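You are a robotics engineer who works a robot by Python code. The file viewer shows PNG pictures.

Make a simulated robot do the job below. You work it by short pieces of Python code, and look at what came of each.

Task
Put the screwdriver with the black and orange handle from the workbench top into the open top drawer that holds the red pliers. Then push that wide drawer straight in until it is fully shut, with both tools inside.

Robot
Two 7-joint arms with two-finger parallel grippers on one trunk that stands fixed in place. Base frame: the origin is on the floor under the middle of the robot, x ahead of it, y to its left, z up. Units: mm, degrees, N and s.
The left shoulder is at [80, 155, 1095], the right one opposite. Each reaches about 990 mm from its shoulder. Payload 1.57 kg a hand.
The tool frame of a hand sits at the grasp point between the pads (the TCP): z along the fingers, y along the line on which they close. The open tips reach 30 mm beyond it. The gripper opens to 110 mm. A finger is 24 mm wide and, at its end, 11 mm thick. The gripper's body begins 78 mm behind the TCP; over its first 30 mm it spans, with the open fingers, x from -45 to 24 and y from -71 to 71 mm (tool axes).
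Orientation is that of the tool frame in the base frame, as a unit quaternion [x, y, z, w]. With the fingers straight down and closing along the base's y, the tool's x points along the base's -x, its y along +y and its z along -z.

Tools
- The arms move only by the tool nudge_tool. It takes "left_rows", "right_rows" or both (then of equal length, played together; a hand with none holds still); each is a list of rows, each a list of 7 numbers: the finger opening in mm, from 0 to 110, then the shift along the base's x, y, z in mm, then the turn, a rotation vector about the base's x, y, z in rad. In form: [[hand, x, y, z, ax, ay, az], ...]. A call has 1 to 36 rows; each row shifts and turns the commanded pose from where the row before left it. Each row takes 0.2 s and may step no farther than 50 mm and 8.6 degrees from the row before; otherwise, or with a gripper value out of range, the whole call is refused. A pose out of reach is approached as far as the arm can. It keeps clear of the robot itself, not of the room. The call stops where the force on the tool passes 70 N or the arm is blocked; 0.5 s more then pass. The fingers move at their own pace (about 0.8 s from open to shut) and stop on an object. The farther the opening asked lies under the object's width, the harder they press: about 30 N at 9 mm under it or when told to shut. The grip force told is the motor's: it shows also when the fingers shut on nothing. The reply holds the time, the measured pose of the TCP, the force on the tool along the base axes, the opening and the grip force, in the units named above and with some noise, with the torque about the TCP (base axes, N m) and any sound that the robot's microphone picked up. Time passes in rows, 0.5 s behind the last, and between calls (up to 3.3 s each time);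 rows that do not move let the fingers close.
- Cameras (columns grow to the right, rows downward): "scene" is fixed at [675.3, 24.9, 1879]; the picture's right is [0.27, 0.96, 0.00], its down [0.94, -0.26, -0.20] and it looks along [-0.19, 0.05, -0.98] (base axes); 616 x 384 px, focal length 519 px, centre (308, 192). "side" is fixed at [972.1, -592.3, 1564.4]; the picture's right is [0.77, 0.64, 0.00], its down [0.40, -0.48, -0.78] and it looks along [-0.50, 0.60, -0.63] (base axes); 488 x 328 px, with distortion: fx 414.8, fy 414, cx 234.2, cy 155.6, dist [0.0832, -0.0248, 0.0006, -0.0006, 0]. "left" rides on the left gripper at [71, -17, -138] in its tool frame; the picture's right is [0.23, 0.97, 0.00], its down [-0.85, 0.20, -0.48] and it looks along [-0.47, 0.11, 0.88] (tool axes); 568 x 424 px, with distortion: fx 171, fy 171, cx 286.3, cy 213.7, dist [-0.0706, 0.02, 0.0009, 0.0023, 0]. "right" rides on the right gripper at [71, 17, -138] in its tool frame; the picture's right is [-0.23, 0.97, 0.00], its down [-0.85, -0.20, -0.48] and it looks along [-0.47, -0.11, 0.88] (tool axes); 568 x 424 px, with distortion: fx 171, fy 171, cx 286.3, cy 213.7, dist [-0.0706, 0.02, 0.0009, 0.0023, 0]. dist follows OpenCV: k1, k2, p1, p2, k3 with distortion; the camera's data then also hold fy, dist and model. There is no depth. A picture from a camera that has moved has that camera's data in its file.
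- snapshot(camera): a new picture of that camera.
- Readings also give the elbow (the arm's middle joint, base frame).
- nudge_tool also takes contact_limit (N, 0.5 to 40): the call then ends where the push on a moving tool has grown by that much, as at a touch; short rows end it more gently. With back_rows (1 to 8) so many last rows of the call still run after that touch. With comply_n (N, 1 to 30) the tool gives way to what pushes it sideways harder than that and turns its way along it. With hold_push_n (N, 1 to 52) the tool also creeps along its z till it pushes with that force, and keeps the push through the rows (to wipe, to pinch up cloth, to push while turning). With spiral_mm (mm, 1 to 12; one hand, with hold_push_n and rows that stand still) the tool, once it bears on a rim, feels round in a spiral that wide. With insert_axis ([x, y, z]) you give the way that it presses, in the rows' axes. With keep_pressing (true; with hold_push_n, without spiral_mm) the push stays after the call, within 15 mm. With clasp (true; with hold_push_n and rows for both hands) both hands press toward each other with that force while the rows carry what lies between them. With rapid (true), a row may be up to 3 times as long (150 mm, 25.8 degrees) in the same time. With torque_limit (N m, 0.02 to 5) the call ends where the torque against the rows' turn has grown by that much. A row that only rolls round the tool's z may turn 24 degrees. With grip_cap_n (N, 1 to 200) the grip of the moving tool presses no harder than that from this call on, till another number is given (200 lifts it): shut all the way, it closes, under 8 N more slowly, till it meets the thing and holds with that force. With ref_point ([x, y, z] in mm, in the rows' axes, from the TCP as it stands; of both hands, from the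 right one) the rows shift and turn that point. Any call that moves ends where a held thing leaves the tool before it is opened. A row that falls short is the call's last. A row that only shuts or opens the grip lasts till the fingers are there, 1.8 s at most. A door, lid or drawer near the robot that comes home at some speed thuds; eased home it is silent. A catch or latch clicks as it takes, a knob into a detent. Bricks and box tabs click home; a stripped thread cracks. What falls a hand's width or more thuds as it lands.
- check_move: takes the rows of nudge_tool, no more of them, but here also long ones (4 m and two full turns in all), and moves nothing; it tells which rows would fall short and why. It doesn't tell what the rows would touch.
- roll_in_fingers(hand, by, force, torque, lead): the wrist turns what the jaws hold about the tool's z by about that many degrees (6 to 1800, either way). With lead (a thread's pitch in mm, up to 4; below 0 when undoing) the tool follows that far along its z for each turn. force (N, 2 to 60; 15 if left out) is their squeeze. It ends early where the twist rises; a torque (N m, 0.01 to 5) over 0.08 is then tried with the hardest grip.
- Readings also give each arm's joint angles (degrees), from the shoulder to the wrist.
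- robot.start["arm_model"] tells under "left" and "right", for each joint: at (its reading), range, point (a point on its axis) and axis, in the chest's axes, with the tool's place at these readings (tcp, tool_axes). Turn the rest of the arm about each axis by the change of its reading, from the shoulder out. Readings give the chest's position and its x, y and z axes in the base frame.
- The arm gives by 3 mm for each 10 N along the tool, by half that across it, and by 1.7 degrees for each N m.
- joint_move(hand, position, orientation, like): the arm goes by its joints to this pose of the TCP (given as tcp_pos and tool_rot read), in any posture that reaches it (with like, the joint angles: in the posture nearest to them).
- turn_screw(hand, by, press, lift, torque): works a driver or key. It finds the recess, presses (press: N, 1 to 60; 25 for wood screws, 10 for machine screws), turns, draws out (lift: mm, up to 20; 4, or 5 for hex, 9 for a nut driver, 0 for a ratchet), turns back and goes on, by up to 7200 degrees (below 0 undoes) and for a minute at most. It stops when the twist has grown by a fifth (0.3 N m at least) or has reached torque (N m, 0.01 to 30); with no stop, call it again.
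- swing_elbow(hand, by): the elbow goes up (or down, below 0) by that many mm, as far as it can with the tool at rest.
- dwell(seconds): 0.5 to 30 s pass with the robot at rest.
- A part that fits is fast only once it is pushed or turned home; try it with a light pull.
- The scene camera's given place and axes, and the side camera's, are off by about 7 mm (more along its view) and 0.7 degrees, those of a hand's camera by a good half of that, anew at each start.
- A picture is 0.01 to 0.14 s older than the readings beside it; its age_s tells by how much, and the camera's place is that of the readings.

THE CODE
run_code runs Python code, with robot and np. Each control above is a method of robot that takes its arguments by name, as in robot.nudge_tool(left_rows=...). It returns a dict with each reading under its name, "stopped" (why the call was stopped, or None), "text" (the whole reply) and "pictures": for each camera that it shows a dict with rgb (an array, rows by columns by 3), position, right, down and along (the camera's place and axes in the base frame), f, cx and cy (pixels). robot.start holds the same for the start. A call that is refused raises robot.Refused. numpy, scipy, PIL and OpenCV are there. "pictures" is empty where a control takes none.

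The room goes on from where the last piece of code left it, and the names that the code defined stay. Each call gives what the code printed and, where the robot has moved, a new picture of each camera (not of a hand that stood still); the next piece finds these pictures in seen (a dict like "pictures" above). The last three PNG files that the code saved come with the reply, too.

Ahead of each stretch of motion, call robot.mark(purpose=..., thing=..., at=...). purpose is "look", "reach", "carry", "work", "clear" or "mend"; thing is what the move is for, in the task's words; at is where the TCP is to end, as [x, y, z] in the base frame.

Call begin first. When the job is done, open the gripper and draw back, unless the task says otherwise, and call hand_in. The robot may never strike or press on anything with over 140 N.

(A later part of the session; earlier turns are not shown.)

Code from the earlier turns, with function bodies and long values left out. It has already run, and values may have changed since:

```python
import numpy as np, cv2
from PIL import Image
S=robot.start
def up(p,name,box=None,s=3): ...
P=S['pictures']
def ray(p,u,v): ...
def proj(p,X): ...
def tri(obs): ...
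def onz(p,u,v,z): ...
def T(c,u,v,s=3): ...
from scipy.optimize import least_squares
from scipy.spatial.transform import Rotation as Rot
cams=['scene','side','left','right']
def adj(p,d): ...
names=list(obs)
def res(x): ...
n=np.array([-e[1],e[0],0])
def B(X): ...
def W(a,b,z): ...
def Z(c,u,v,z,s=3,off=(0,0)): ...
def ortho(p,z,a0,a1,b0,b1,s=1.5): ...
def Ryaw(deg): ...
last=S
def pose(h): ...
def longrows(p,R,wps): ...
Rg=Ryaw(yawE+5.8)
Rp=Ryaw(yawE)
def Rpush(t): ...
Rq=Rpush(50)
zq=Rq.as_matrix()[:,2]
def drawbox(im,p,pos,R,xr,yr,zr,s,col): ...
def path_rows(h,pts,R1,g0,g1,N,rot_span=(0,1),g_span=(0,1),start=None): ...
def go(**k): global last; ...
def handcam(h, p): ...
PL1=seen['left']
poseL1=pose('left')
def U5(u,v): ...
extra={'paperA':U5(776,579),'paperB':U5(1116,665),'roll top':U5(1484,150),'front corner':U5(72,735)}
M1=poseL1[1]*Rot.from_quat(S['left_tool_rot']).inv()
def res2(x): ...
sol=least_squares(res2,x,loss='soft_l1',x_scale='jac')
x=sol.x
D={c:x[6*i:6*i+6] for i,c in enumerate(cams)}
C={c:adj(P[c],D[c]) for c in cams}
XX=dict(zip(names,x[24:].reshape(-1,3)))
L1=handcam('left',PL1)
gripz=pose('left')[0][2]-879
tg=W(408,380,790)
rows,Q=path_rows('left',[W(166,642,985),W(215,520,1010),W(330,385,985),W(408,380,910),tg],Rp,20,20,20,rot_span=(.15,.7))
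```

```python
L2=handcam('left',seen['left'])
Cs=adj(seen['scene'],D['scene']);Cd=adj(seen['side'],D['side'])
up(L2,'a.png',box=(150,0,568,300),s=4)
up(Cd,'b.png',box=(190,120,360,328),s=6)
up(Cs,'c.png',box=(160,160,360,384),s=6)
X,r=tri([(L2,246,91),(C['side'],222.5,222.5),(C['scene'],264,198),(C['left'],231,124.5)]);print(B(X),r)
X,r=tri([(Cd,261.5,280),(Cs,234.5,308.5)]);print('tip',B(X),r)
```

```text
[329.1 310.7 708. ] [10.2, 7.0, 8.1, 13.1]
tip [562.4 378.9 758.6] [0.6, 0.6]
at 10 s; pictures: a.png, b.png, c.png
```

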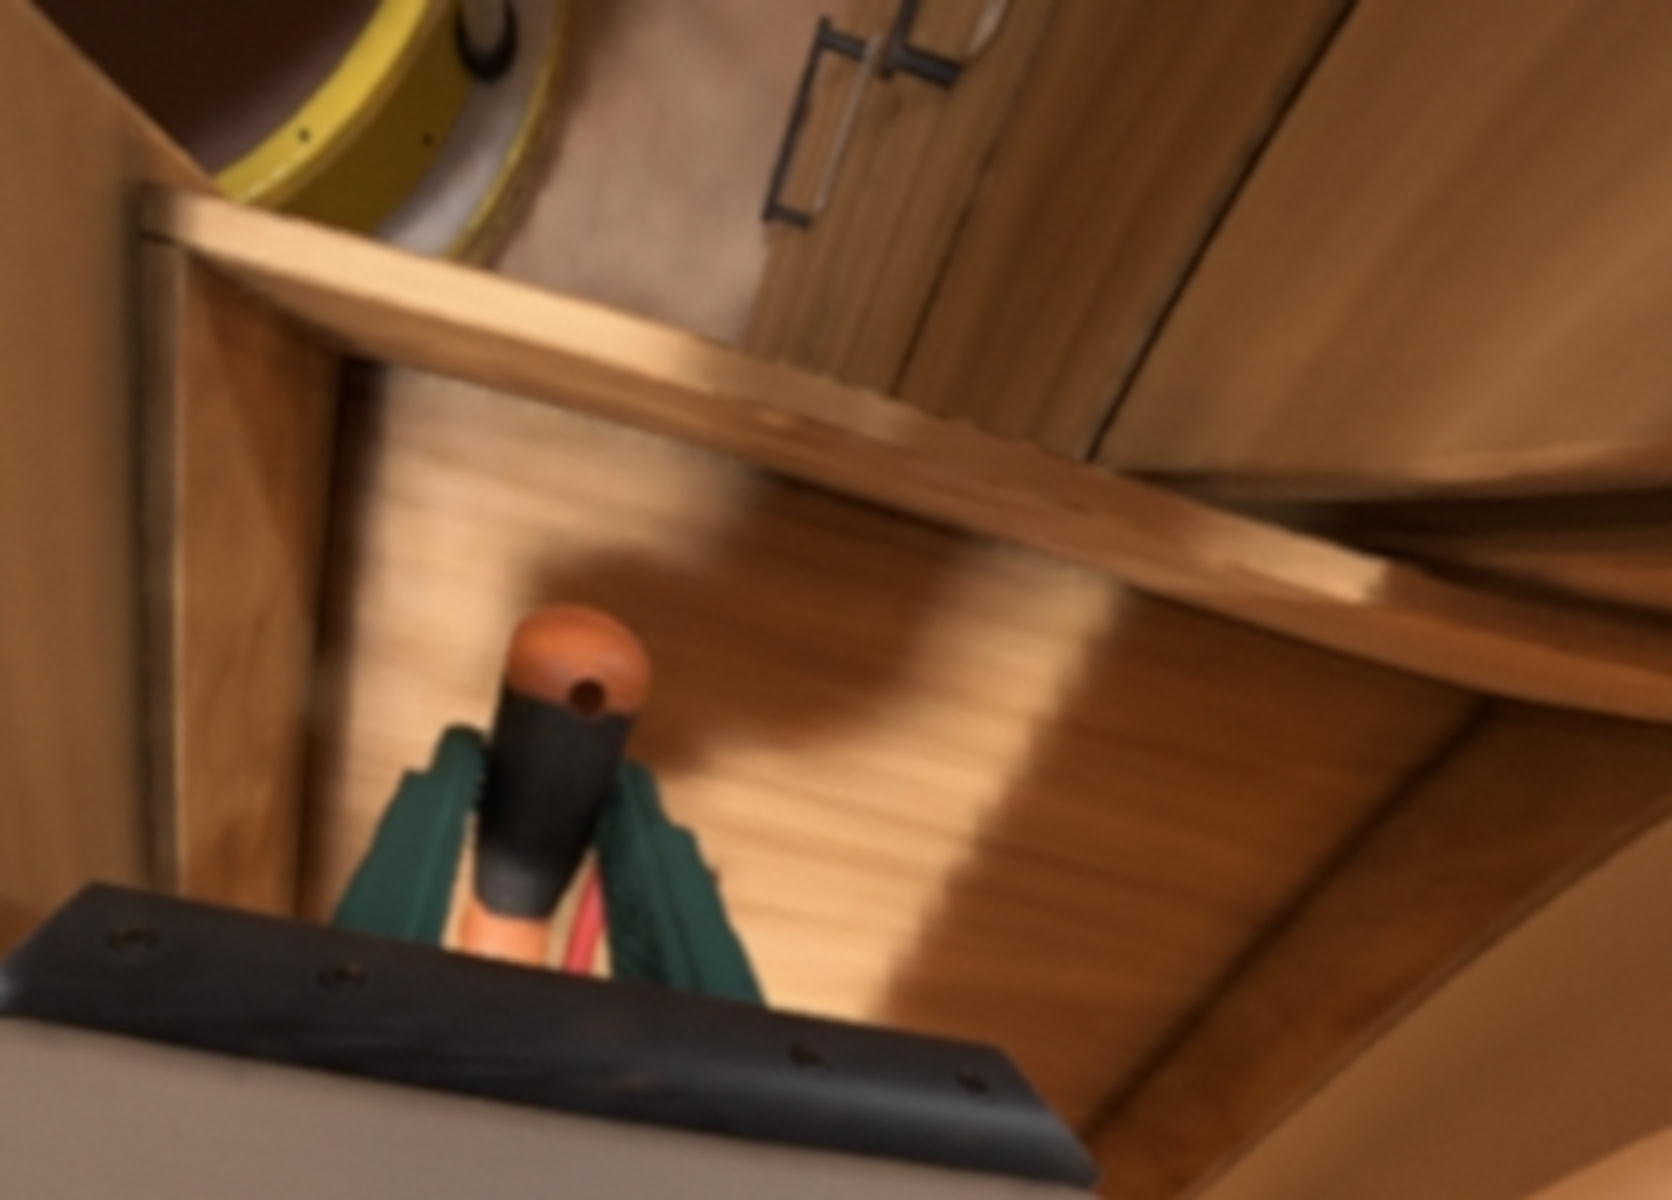

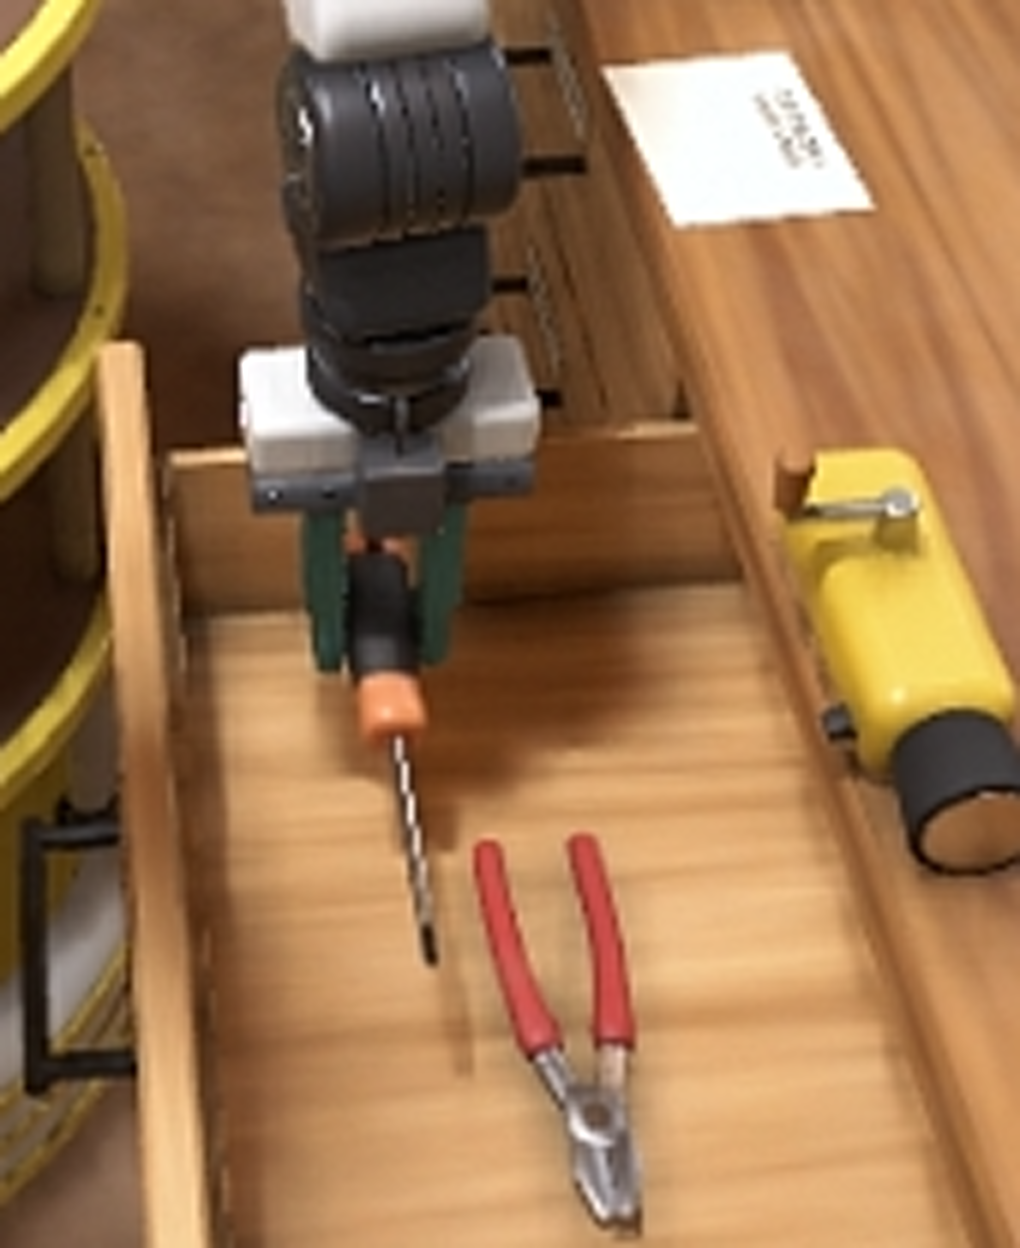

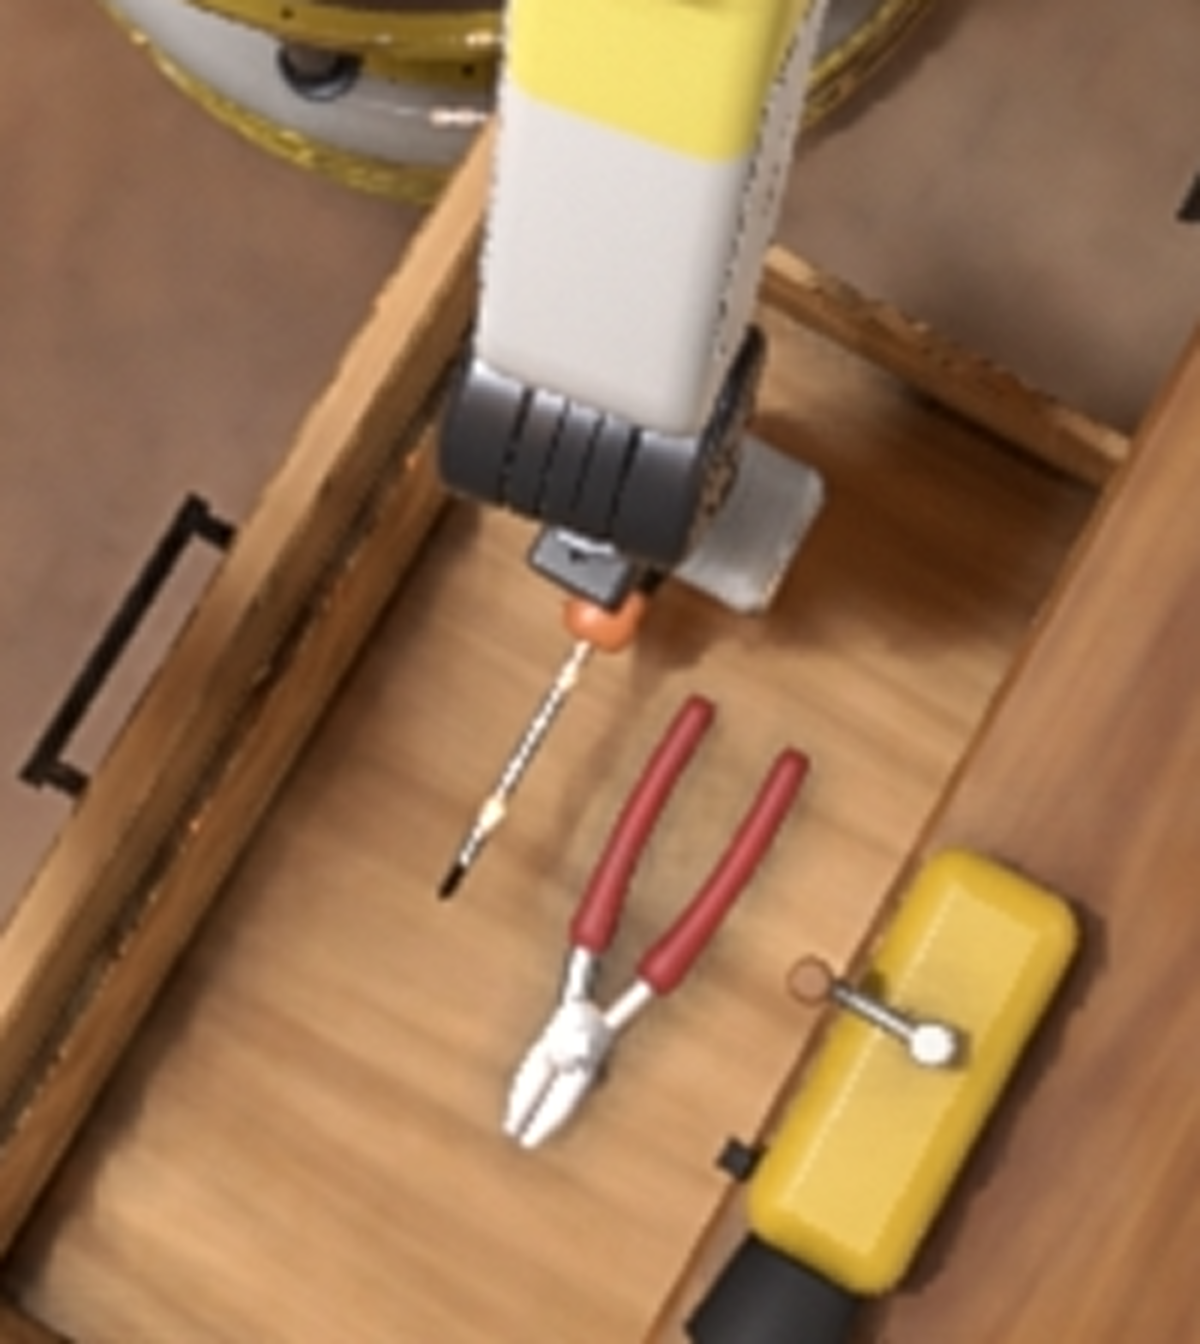

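```python
for z in(678,684,690,696):
    print(z,B(onz(L2,(600+.5)/4-.5+150,(424+.5)/4-.5,z)),B(onz(Cd,(600+.5)/6-.5+190,(593+.5)/6-.5+120,z)))
rows,Q=path_rows('left',[W(408,380,735)],Rp,20,20,4)
robot.mark(purpose='carry',thing='screwdriver with the black and orange handle',at=W(408,380,719).tolist())
go(left_rows=rows)
go(left_rows=[[20,0,0,-3,0,0,0]]*9,contact_limit=2.5);print(B(pose('left')[0]),gripz)
```

```text
678 [318.1 377.2 678. ] [313.1 500.9 678. ]
684 [318.6 376.8 684. ] [318.6 499.3 684. ]
690 [319.1 376.4 690. ] [323.9 497.7 690. ]
696 [319.6 376.1 696. ] [329.3 496.1 696. ]
max step 17.3 0.2
time_s: 11.6
left_tcp_pos: [556.6, -18.5, 732.7]
left_tool_rot: [0.383, 0.924, 0.0, -0.002]
left_force: [-0.1, 0.0, -0.7]
left_ft_torque: [0.06, 0.01, -0.02]
left_grip_width: 32.6
left_finger_force: 30.1
left_joint angles: [-19.1, 57.8, -1.7, 104.1, -19.7, 22.1, -8.3]
left_elbow: [413.2, 70.0, 1286.9]
right_tcp_pos: [539.1, -276.8, 1169.1]
right_tool_rot: [0.001, 1.0, 0.0, 0.0]
right_force: [-0.7, 0.0, 0.0]
right_ft_torque: [0.03, -0.04, -0.03]
right_grip_width: 110.1
right_finger_force: 0.1
right_joint angles: [7.6, 11.1, -1.4, 92.4, -9.1, 75.2, -6.7]
right_elbow: [191.5, -230.3, 1467.3]
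left joints allow a turn about the tool's z of: [200.0, -250.0]
chest position: [83.5, -2.0, 1093.9]
chest axes: [[1.0, 0.0, -0.0034], [0.0, 1.0, 0.0008], [0.0034, -0.0008, 1.0]]
time_s: 13.6
left_tcp_pos: [555.6, -17.7, 718.5]
left_tool_rot: [0.383, 0.924, 0.0, -0.002]
left_force: [-0.2, 0.5, -0.4]
left_ft_torque: [0.04, 0.0, -0.02]
left_grip_width: 32.6
left_finger_force: 29.5
left_joint angles: [-19.1, 59.8, -2.1, 103.3, -19.9, 20.9, -8.1]
left_elbow: [421.0, 66.7, 1276.2]
right_tcp_pos: [539.2, -276.8, 1169.0]
right_tool_rot: [0.001, 1.0, 0.001, 0.0]
right_force: [-0.1, -0.2, -0.2]
right_ft_torque: [0.0, 0.0, -0.03]
right_grip_width: 110.1
right_finger_force: 0.1
right_joint angles: [7.6, 11.1, -1.4, 92.4, -9.1, 75.2, -6.7]
right_elbow: [191.5, -230.3, 1467.3]
left joints allow a turn about the tool's z of: [200.0, -250.0]
chest position: [83.5, -2.0, 1093.9]
chest axes: [[1.0, 0.0, -0.0034], [0.0, 1.0, 0.0008], [0.0034, -0.0008, 1.0]]
stopped in row 7 (left hand): the force on the tool changed by as much as was asked; the commanded pose now lies on the row's line, as far along as the tool got
[407.4 378.2 718.5] 35.299999999999955
at 14 s; pictures: scene, left, side
```

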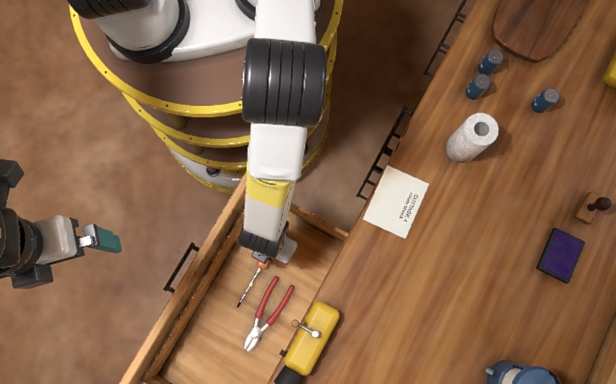

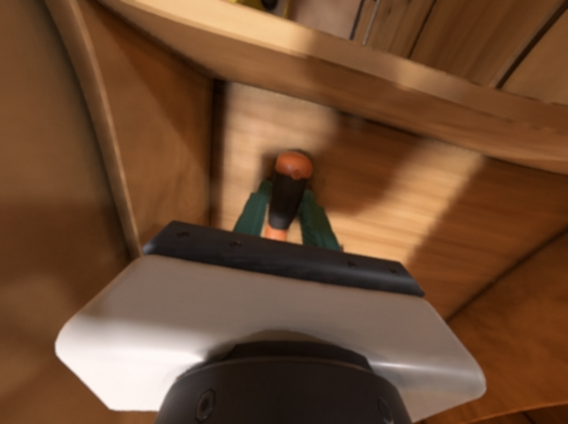

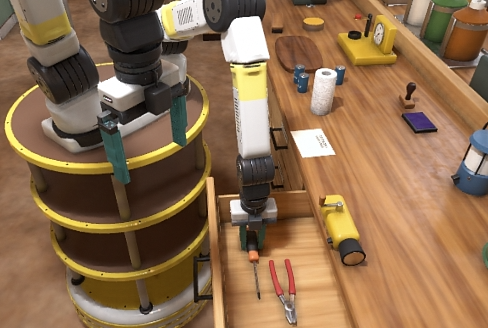

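```python
tg=W(270,410,1030)
p0=B(pose('left')[0])
rows,Q=path_rows('left',[W(p0[0],p0[1],850),W(p0[0]-10,p0[1]+5,980),tg],Rp,56,56,12)
rows=[[56,0,0,0,0,0,0],[56,0,0,0,0,0,0]]+rows
robot.mark(purpose='clear',thing='screwdriver with the black and orange handle',at=tg.tolist())
go(left_rows=rows);print(B(pose('left')[0]))
```

```text
max step 39.0 0.0
time_s: 17.0
left_tcp_pos: [479.8, 101.7, 1029.2]
left_tool_rot: [0.378, 0.926, -0.001, 0.001]
left_force: [0.4, -0.2, -0.9]
left_ft_torque: [0.0, 0.01, -0.01]
left_grip_width: 55.6
left_finger_force: 0.1
left_joint angles: [-8.5, 12.5, 3.4, 120.2, -12.7, 49.7, -24.2]
left_elbow: [203.4, 194.6, 1468.5]
right_tcp_pos: [539.6, -277.6, 1167.5]
right_tool_rot: [0.001, 1.0, 0.0, 0.0]
right_force: [-0.4, 0.0, -0.1]
right_ft_torque: [-0.01, 0.02, 0.04]
right_grip_width: 110.1
right_finger_force: 0.1
right_joint angles: [7.6, 11.2, -1.4, 92.2, -9.1, 75.3, -6.7]
right_elbow: [192.1, -231.2, 1465.5]
left joints allow a turn about the tool's z of: [200.0, -250.0]
chest position: [82.0, 0.5, 1095.3]
chest axes: [[1.0, -0.0001, -0.0028], [0.0001, 1.0, 0.0003], [0.0028, -0.0003, 1.0]]
[ 269.6  409.7 1029.2]
at 17 s; pictures: scene, left, side
```

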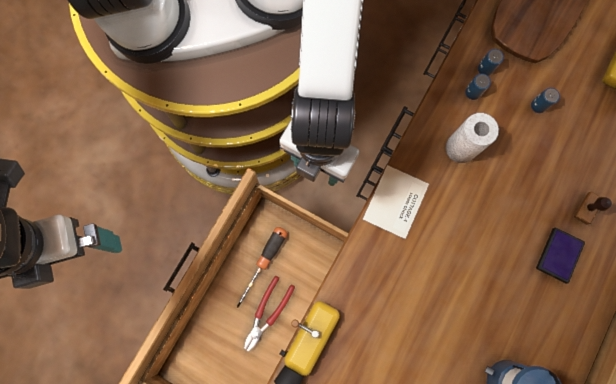

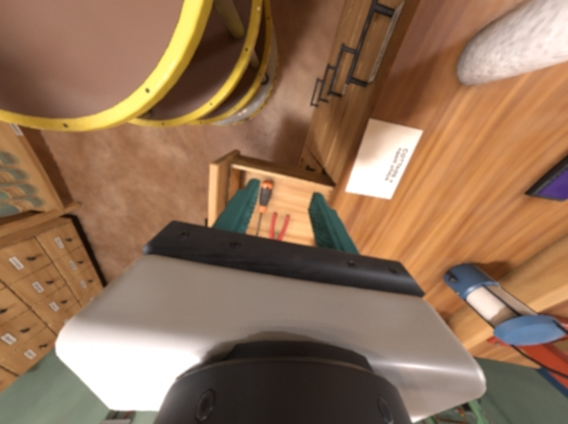

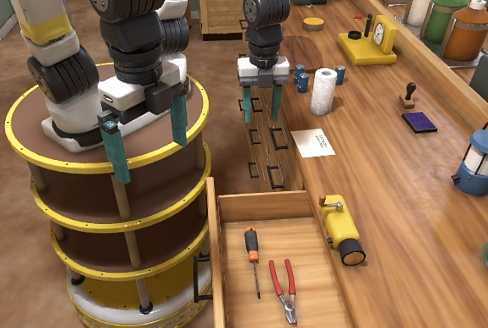

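```python
L3=handcam('left',seen['left']);Cs=adj(seen['scene'],D['scene']);Cd=adj(seen['side'],D['side'])
up(L3,'a.png',box=(190,0,440,250),s=5)
up(Cd,'b.png',box=(190,100,360,328),s=6)
up(Cs,'c.png',box=(320,90,440,260),s=7)
tipW=lambda a,b,z:W(a,b,z)-30*zq
pre=tipW(543,243,802)
rowsR,Q=path_rows('right',[W(555,165,980),tipW(543,185,810),pre],Rq,110,10,16,rot_span=(0,.8),g_span=(0,.6))
print(np.array([B(q) for q in Q]))
print(robot.check_move(right_rows=rowsR+[[10,*(n*30).tolist(),0,0,0]]*10)['text'])
```

```text
max step 29.2 6.6
[[ 578.8  182.1 1167.5]
 [ 578.2  181.7 1162.8]
 [ 576.5  180.5 1149.2]
 [ 573.9  178.7 1128.1]
 [ 570.8  176.7 1101.7]
 [ 567.4  174.7 1072.9]
 [ 564.1  173.1 1043.9]
 [ 560.9  171.9 1014.9]
 [ 557.9  171.3  985.8]
 [ 554.9  171.5  956.8]
 [ 552.   172.9  927.7]
 [ 549.3  175.8  898.8]
 [ 546.8  181.3  870.3]
 [ 544.7  190.4  845.5]
 [ 543.4  203.3  828.7]
 [ 543.   215.4  822.3]
 [ 543.   220.   821.3]]
every row is in reach
at 17 s; pictures: scene, side, a.png, b.png, c.png
```

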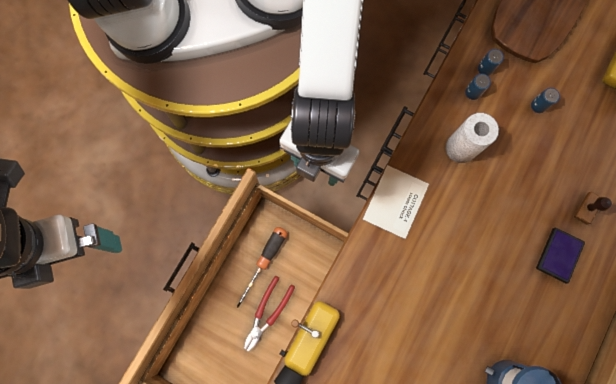

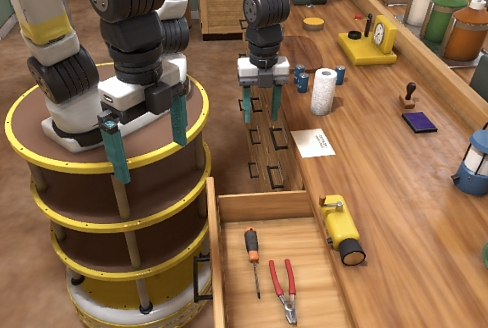

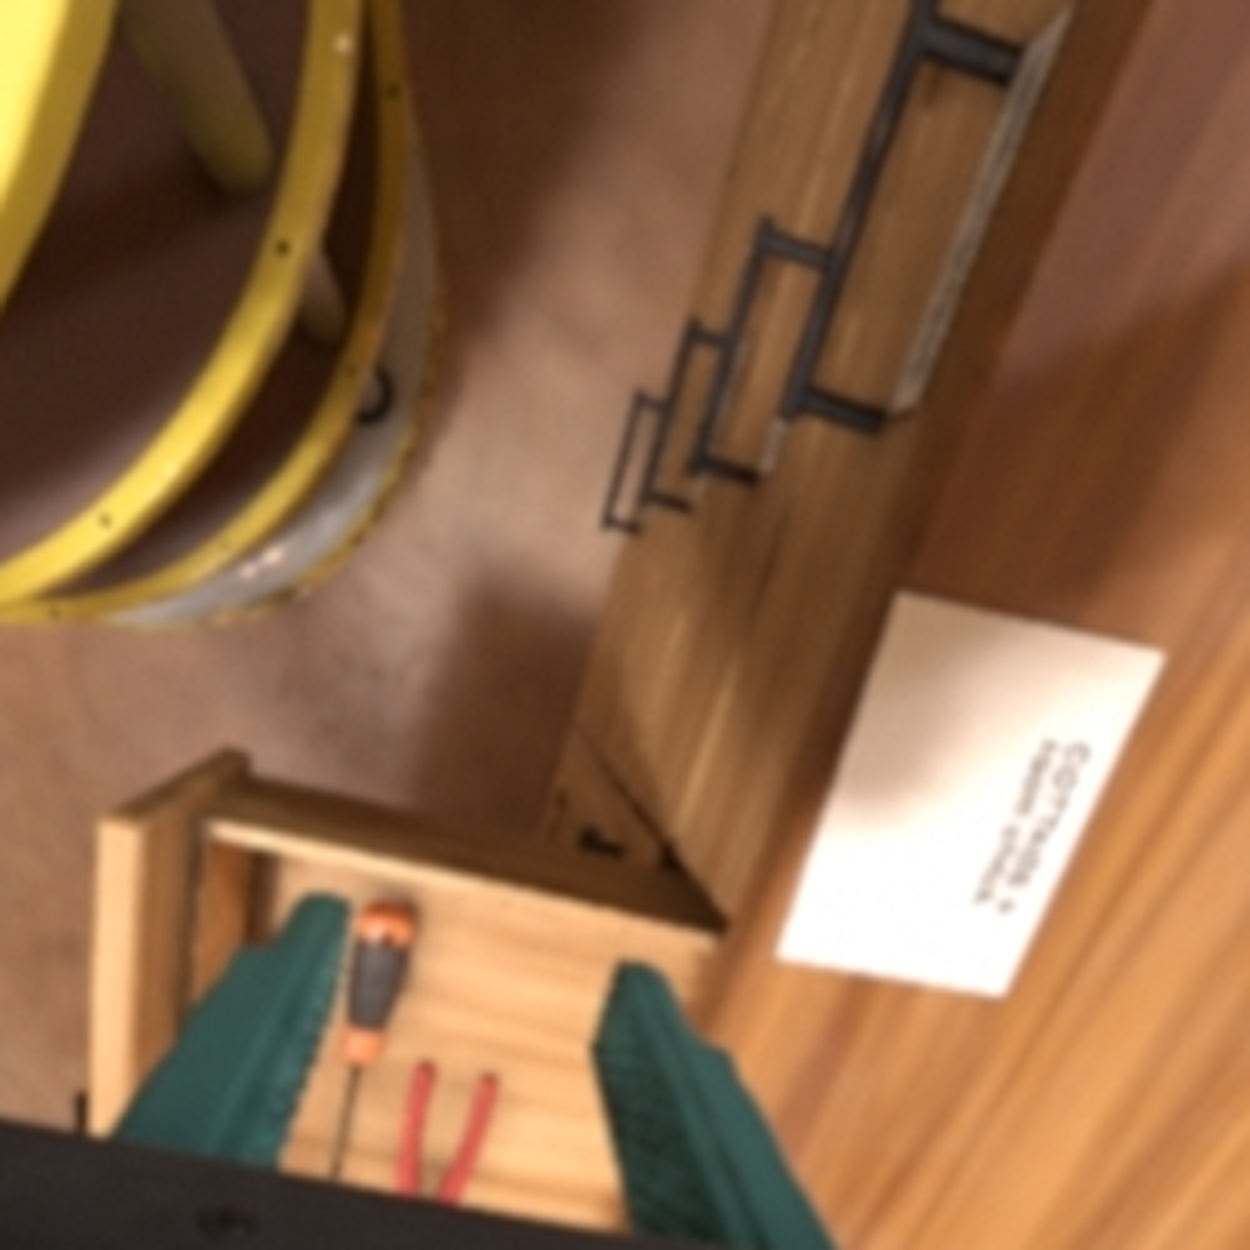

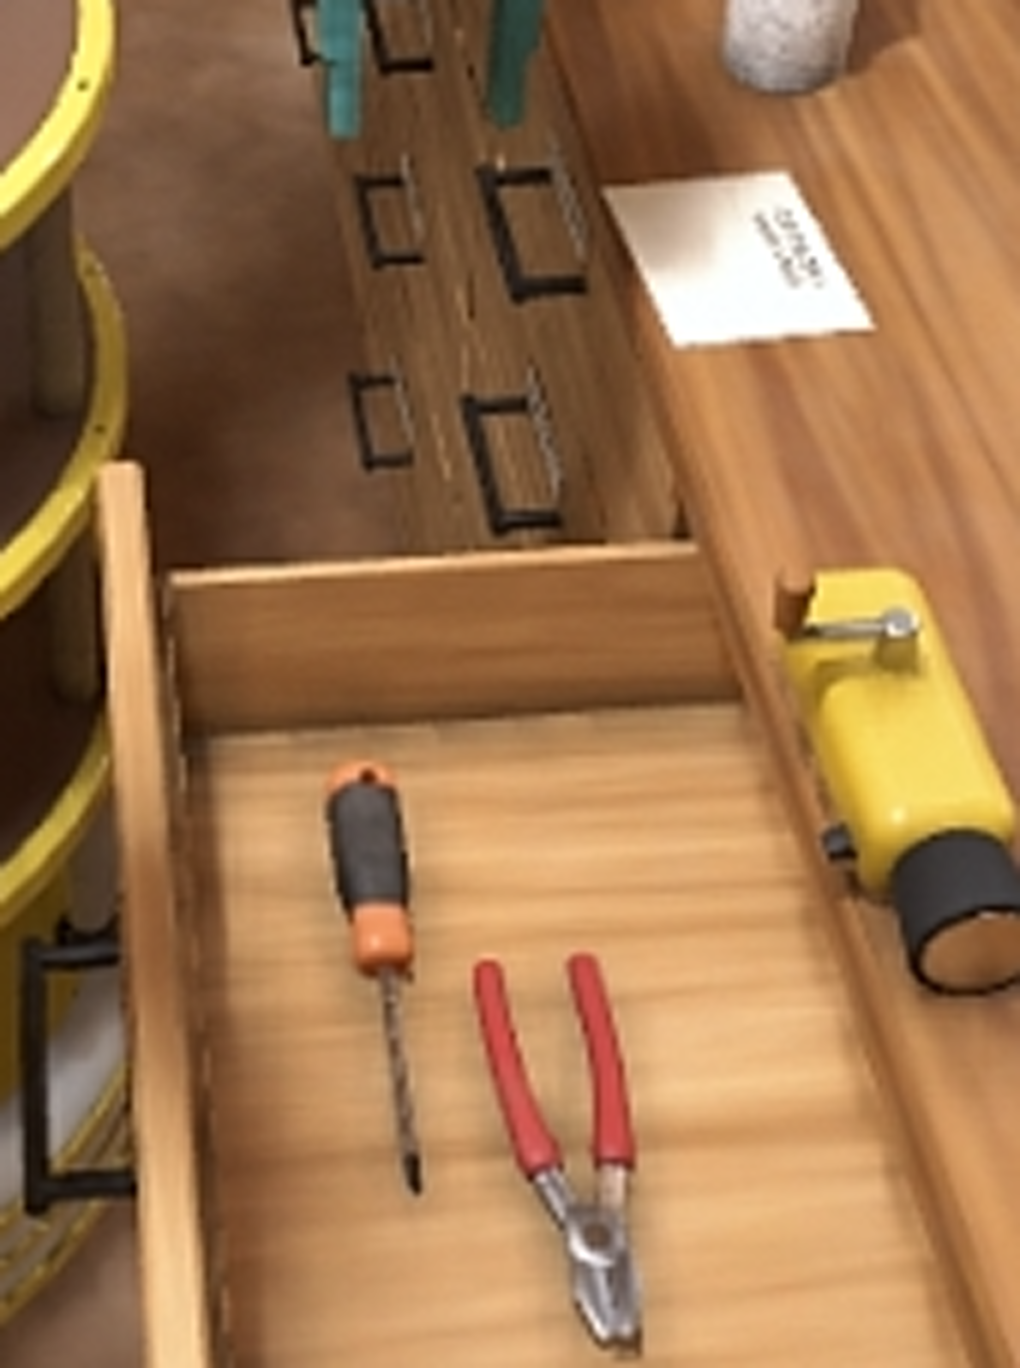

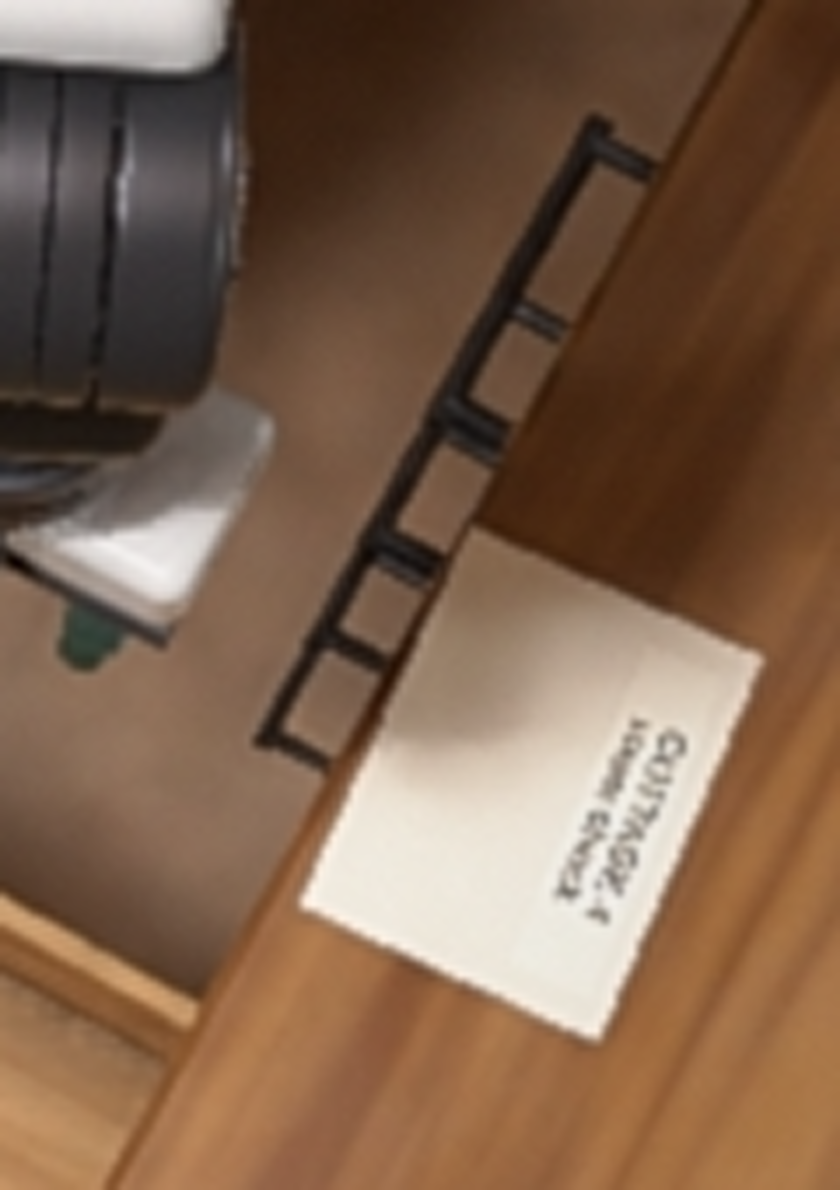

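```python
def cr(p,u,v,s,ox,oy):return (p,(u+.5)/s-.5+ox,(v+.5)/s-.5+oy)
for o in([cr(L3,922,36,5,190,0),cr(Cd,488,178,6,190,100),cr(Cs,592,135,7,320,90)],[cr(L3,797,400,5,190,0),cr(Cd,518,288,6,190,100),cr(Cs,447,410,7,320,90)],[cr(L3,882,421,5,190,0),cr(Cd,586,284,6,190,100)]):
    X,r=tri(o);print(B(X),r)
robot.mark(purpose='reach',thing='open top drawer',at=pre.tolist())
go(right_rows=rowsR);print(B(pose('right')[0]))
```

```text
[  2.4 493.8 774. ] [1.0, 0.4, 1.3]
[104.1 493.1 774.6] [0.9, 0.6, 1.4]
[100.7 528.7 772.2] [0.7, 0.7]
time_s: 21.3
left_tcp_pos: [480.8, 99.6, 1029.3]
left_tool_rot: [0.378, 0.926, 0.0, 0.0]
left_force: [0.5, 1.4, -0.3]
left_ft_torque: [-0.01, 0.01, -0.05]
left_grip_width: 55.6
left_finger_force: 0.0
left_joint angles: [-8.6, 12.6, 3.4, 120.1, -12.8, 49.8, -24.1]
left_elbow: [203.4, 194.6, 1468.5]
right_tcp_pos: [540.1, -226.7, 822.4]
right_tool_rot: [-0.348, 0.837, 0.162, 0.389]
right_force: [0.3, 0.1, -0.6]
right_ft_torque: [-0.01, 0.0, 0.01]
right_grip_width: 9.6
right_finger_force: 0.0
right_joint angles: [75.7, 60.1, 50.6, 127.2, 79.3, 1.5, -173.7]
right_elbow: [196.1, -512.1, 1214.5]
right joints allow a turn about the tool's z of: [360.0, -240.0]
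chest position: [82.4, -1.2, 1094.2]
chest axes: [[1.0, 0.0, -0.0027], [0.0, 1.0, 0.001], [0.0027, -0.001, 1.0]]
[543.4 218.7 822.4]
at 21 s; pictures: scene, right, side
```

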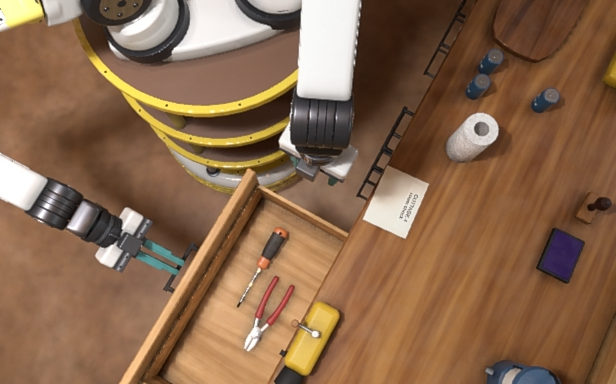

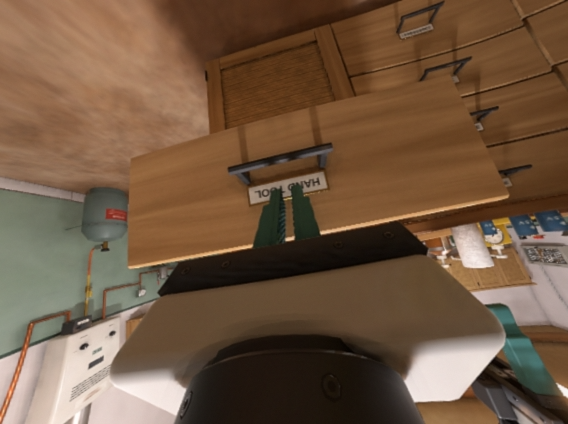

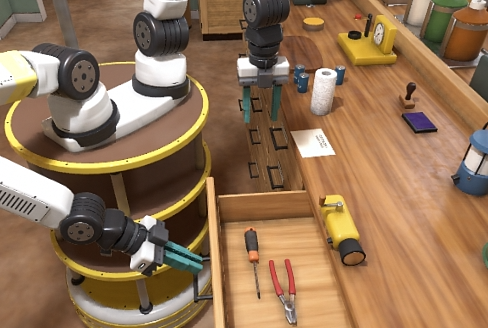

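```python
st=np.array([4,6,7,7,9,12,15,18,20,20,20,20,20,20,18,16,13,10,7.])
b0=B(pose('right')[0])[1];st*= (480-b0)/st.sum();print(st.sum())
rows=[[10,*(n*s).tolist(),0,0,0] for s in st]
print(robot.check_move(right_rows=rows+[[10,*(n*10).tolist(),0,0,0]]*4)['text'])
robot.mark(purpose='work',thing='open top drawer',at=W(543,501,822).tolist())
go(right_rows=rows);print(B(pose('right')[0]),B(last['right_force']))
```

```text
261.29999999999995
every row is in reach
time_s: 25.6
left_tcp_pos: [480.8, 99.9, 1029.2]
left_tool_rot: [0.378, 0.926, 0.0, 0.0]
left_force: [0.3, 0.4, -0.7]
left_ft_torque: [-0.02, 0.0, 0.02]
left_grip_width: 55.6
left_finger_force: 0.0
left_joint angles: [-8.7, 12.5, 3.4, 120.2, -12.8, 49.8, -24.1]
left_elbow: [203.4, 194.6, 1468.5]
right_tcp_pos: [722.1, -39.8, 823.2]
right_tool_rot: [-0.348, 0.838, 0.162, 0.389]
right_force: [-1.6, -2.7, 0.0]
right_ft_torque: [-0.07, 0.01, -0.04]
right_grip_width: 9.7
right_finger_force: 0.6
right_joint angles: [43.9, 75.9, 58.6, 103.2, 62.4, -17.0, -144.4]
right_elbow: [380.8, -407.1, 1128.8]
right joints allow a turn about the tool's z of: [350.0, -220.0]
chest position: [84.2, -0.5, 1094.4]
chest axes: [[1.0, 0.0, -0.0033], [0.0, 1.0, 0.0006], [0.0033, -0.0006, 1.0]]
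[541.3 479.5 823.2] [ 0.8 -3.   0. ]
at 26 s; pictures: scene, right, side
```

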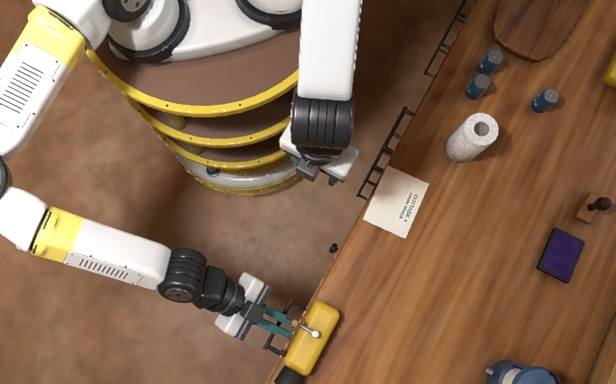

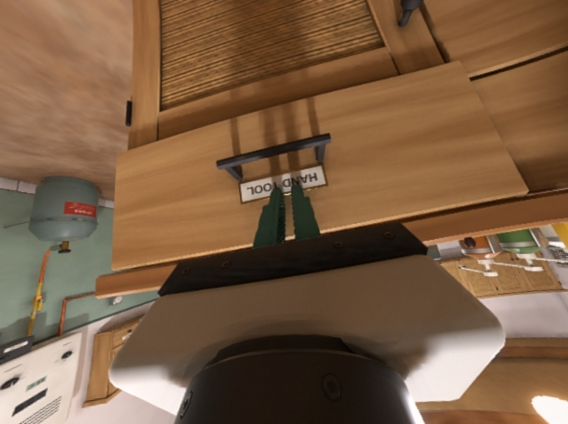

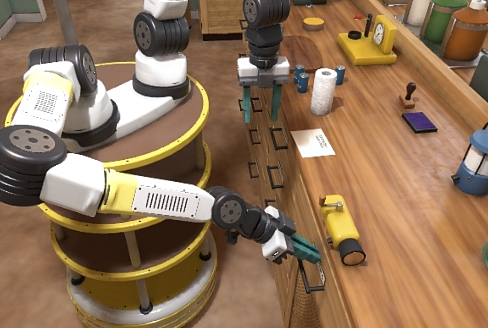

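```python
robot.mark(purpose='work',thing='open top drawer',at=W(541,501,823).tolist())
go(right_rows=[[10,*(n*4).tolist(),0,0,0]]*10,contact_limit=14);print(B(pose('right')[0]),B(last['right_force']))
```

```text
time_s: 27.5
left_tcp_pos: [479.2, 100.4, 1029.0]
left_tool_rot: [0.378, 0.926, 0.0, 0.0]
left_force: [-0.5, 0.0, -0.2]
left_ft_torque: [0.01, 0.0, -0.02]
left_grip_width: 55.6
left_finger_force: 0.2
left_joint angles: [-8.6, 12.5, 3.4, 120.1, -12.8, 49.8, -24.1]
left_elbow: [203.4, 194.6, 1468.5]
right_tcp_pos: [734.5, -27.5, 823.6]
right_tool_rot: [-0.348, 0.839, 0.162, 0.386]
right_force: [-5.1, -3.6, 1.6]
right_ft_torque: [0.0, 0.01, 0.0]
right_grip_width: 9.6
right_finger_force: 0.1
right_joint angles: [41.1, 75.5, 57.5, 100.8, 65.1, -16.3, -145.3]
right_elbow: [391.9, -393.5, 1135.6]
right joints allow a turn about the tool's z of: [350.0, -220.0]
chest position: [84.0, -0.5, 1094.4]
chest axes: [[1.0, 0.0003, -0.003], [-0.0003, 1.0, 0.0007], [0.003, -0.0007, 1.0]]
heard: thud
stopped in row 7 (right hand): the force on the tool changed by as much as was asked; the commanded pose now lies on the row's line, as far along as the tool got
[541.5 497.  823.6] [-1.1 -6.1  1.6]
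at 27 s; pictures: scene, right, side
```

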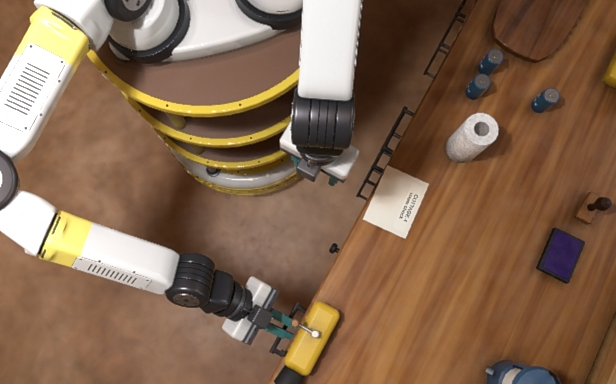

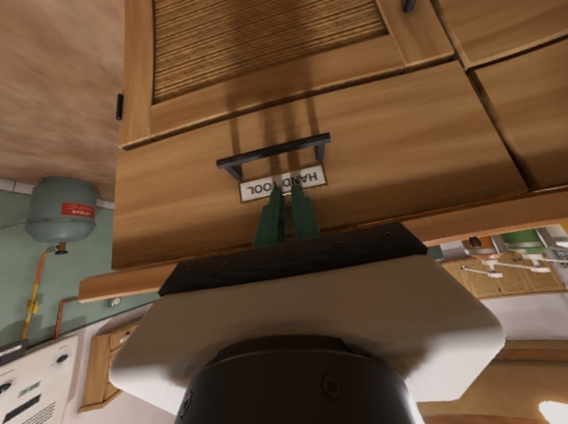

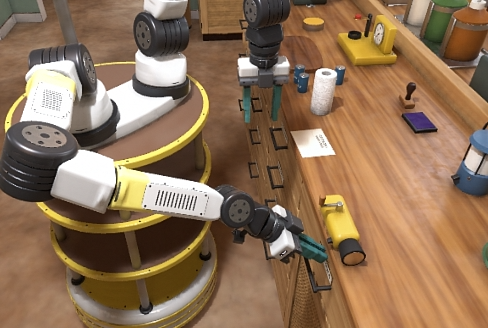

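```python
R4=handcam('right',seen['right']);Cs=adj(seen['scene'],D['scene']);Cd=adj(seen['side'],D['side'])
up(R4,'a.png',box=(80,0,568,300),s=3)
up(Cd,'b.png',box=(250,200,380,328),s=8)
im=cv2.resize(Cs['rgb'][80:384,240:440],None,fx=4,fy=4,interpolation=cv2.INTER_CUBIC)
for a in(2.4,104,488.9,598.1):
    uv=(proj(Cs,W(a,493.5,774 if a<200 else 760))[0]-[240,80]+.5)*4;cv2.circle(im,tuple(uv.astype(int)),3,(0,255,0),-1)
Image.fromarray(im).save('c.png')
for a in(488.9,598.1):print(proj(Cd,W(a,493.5,760)),(proj(Cd,W(a,493.5,760))-[250,200]+.5)*8)
```

```text
[[304.29423858 249.50906749]] [[438.35390863 400.07253989]]
[[315.996372   289.62649742]] [[531.97097601 721.01197934]]
at 27 s; pictures: a.png, b.png, c.png
```

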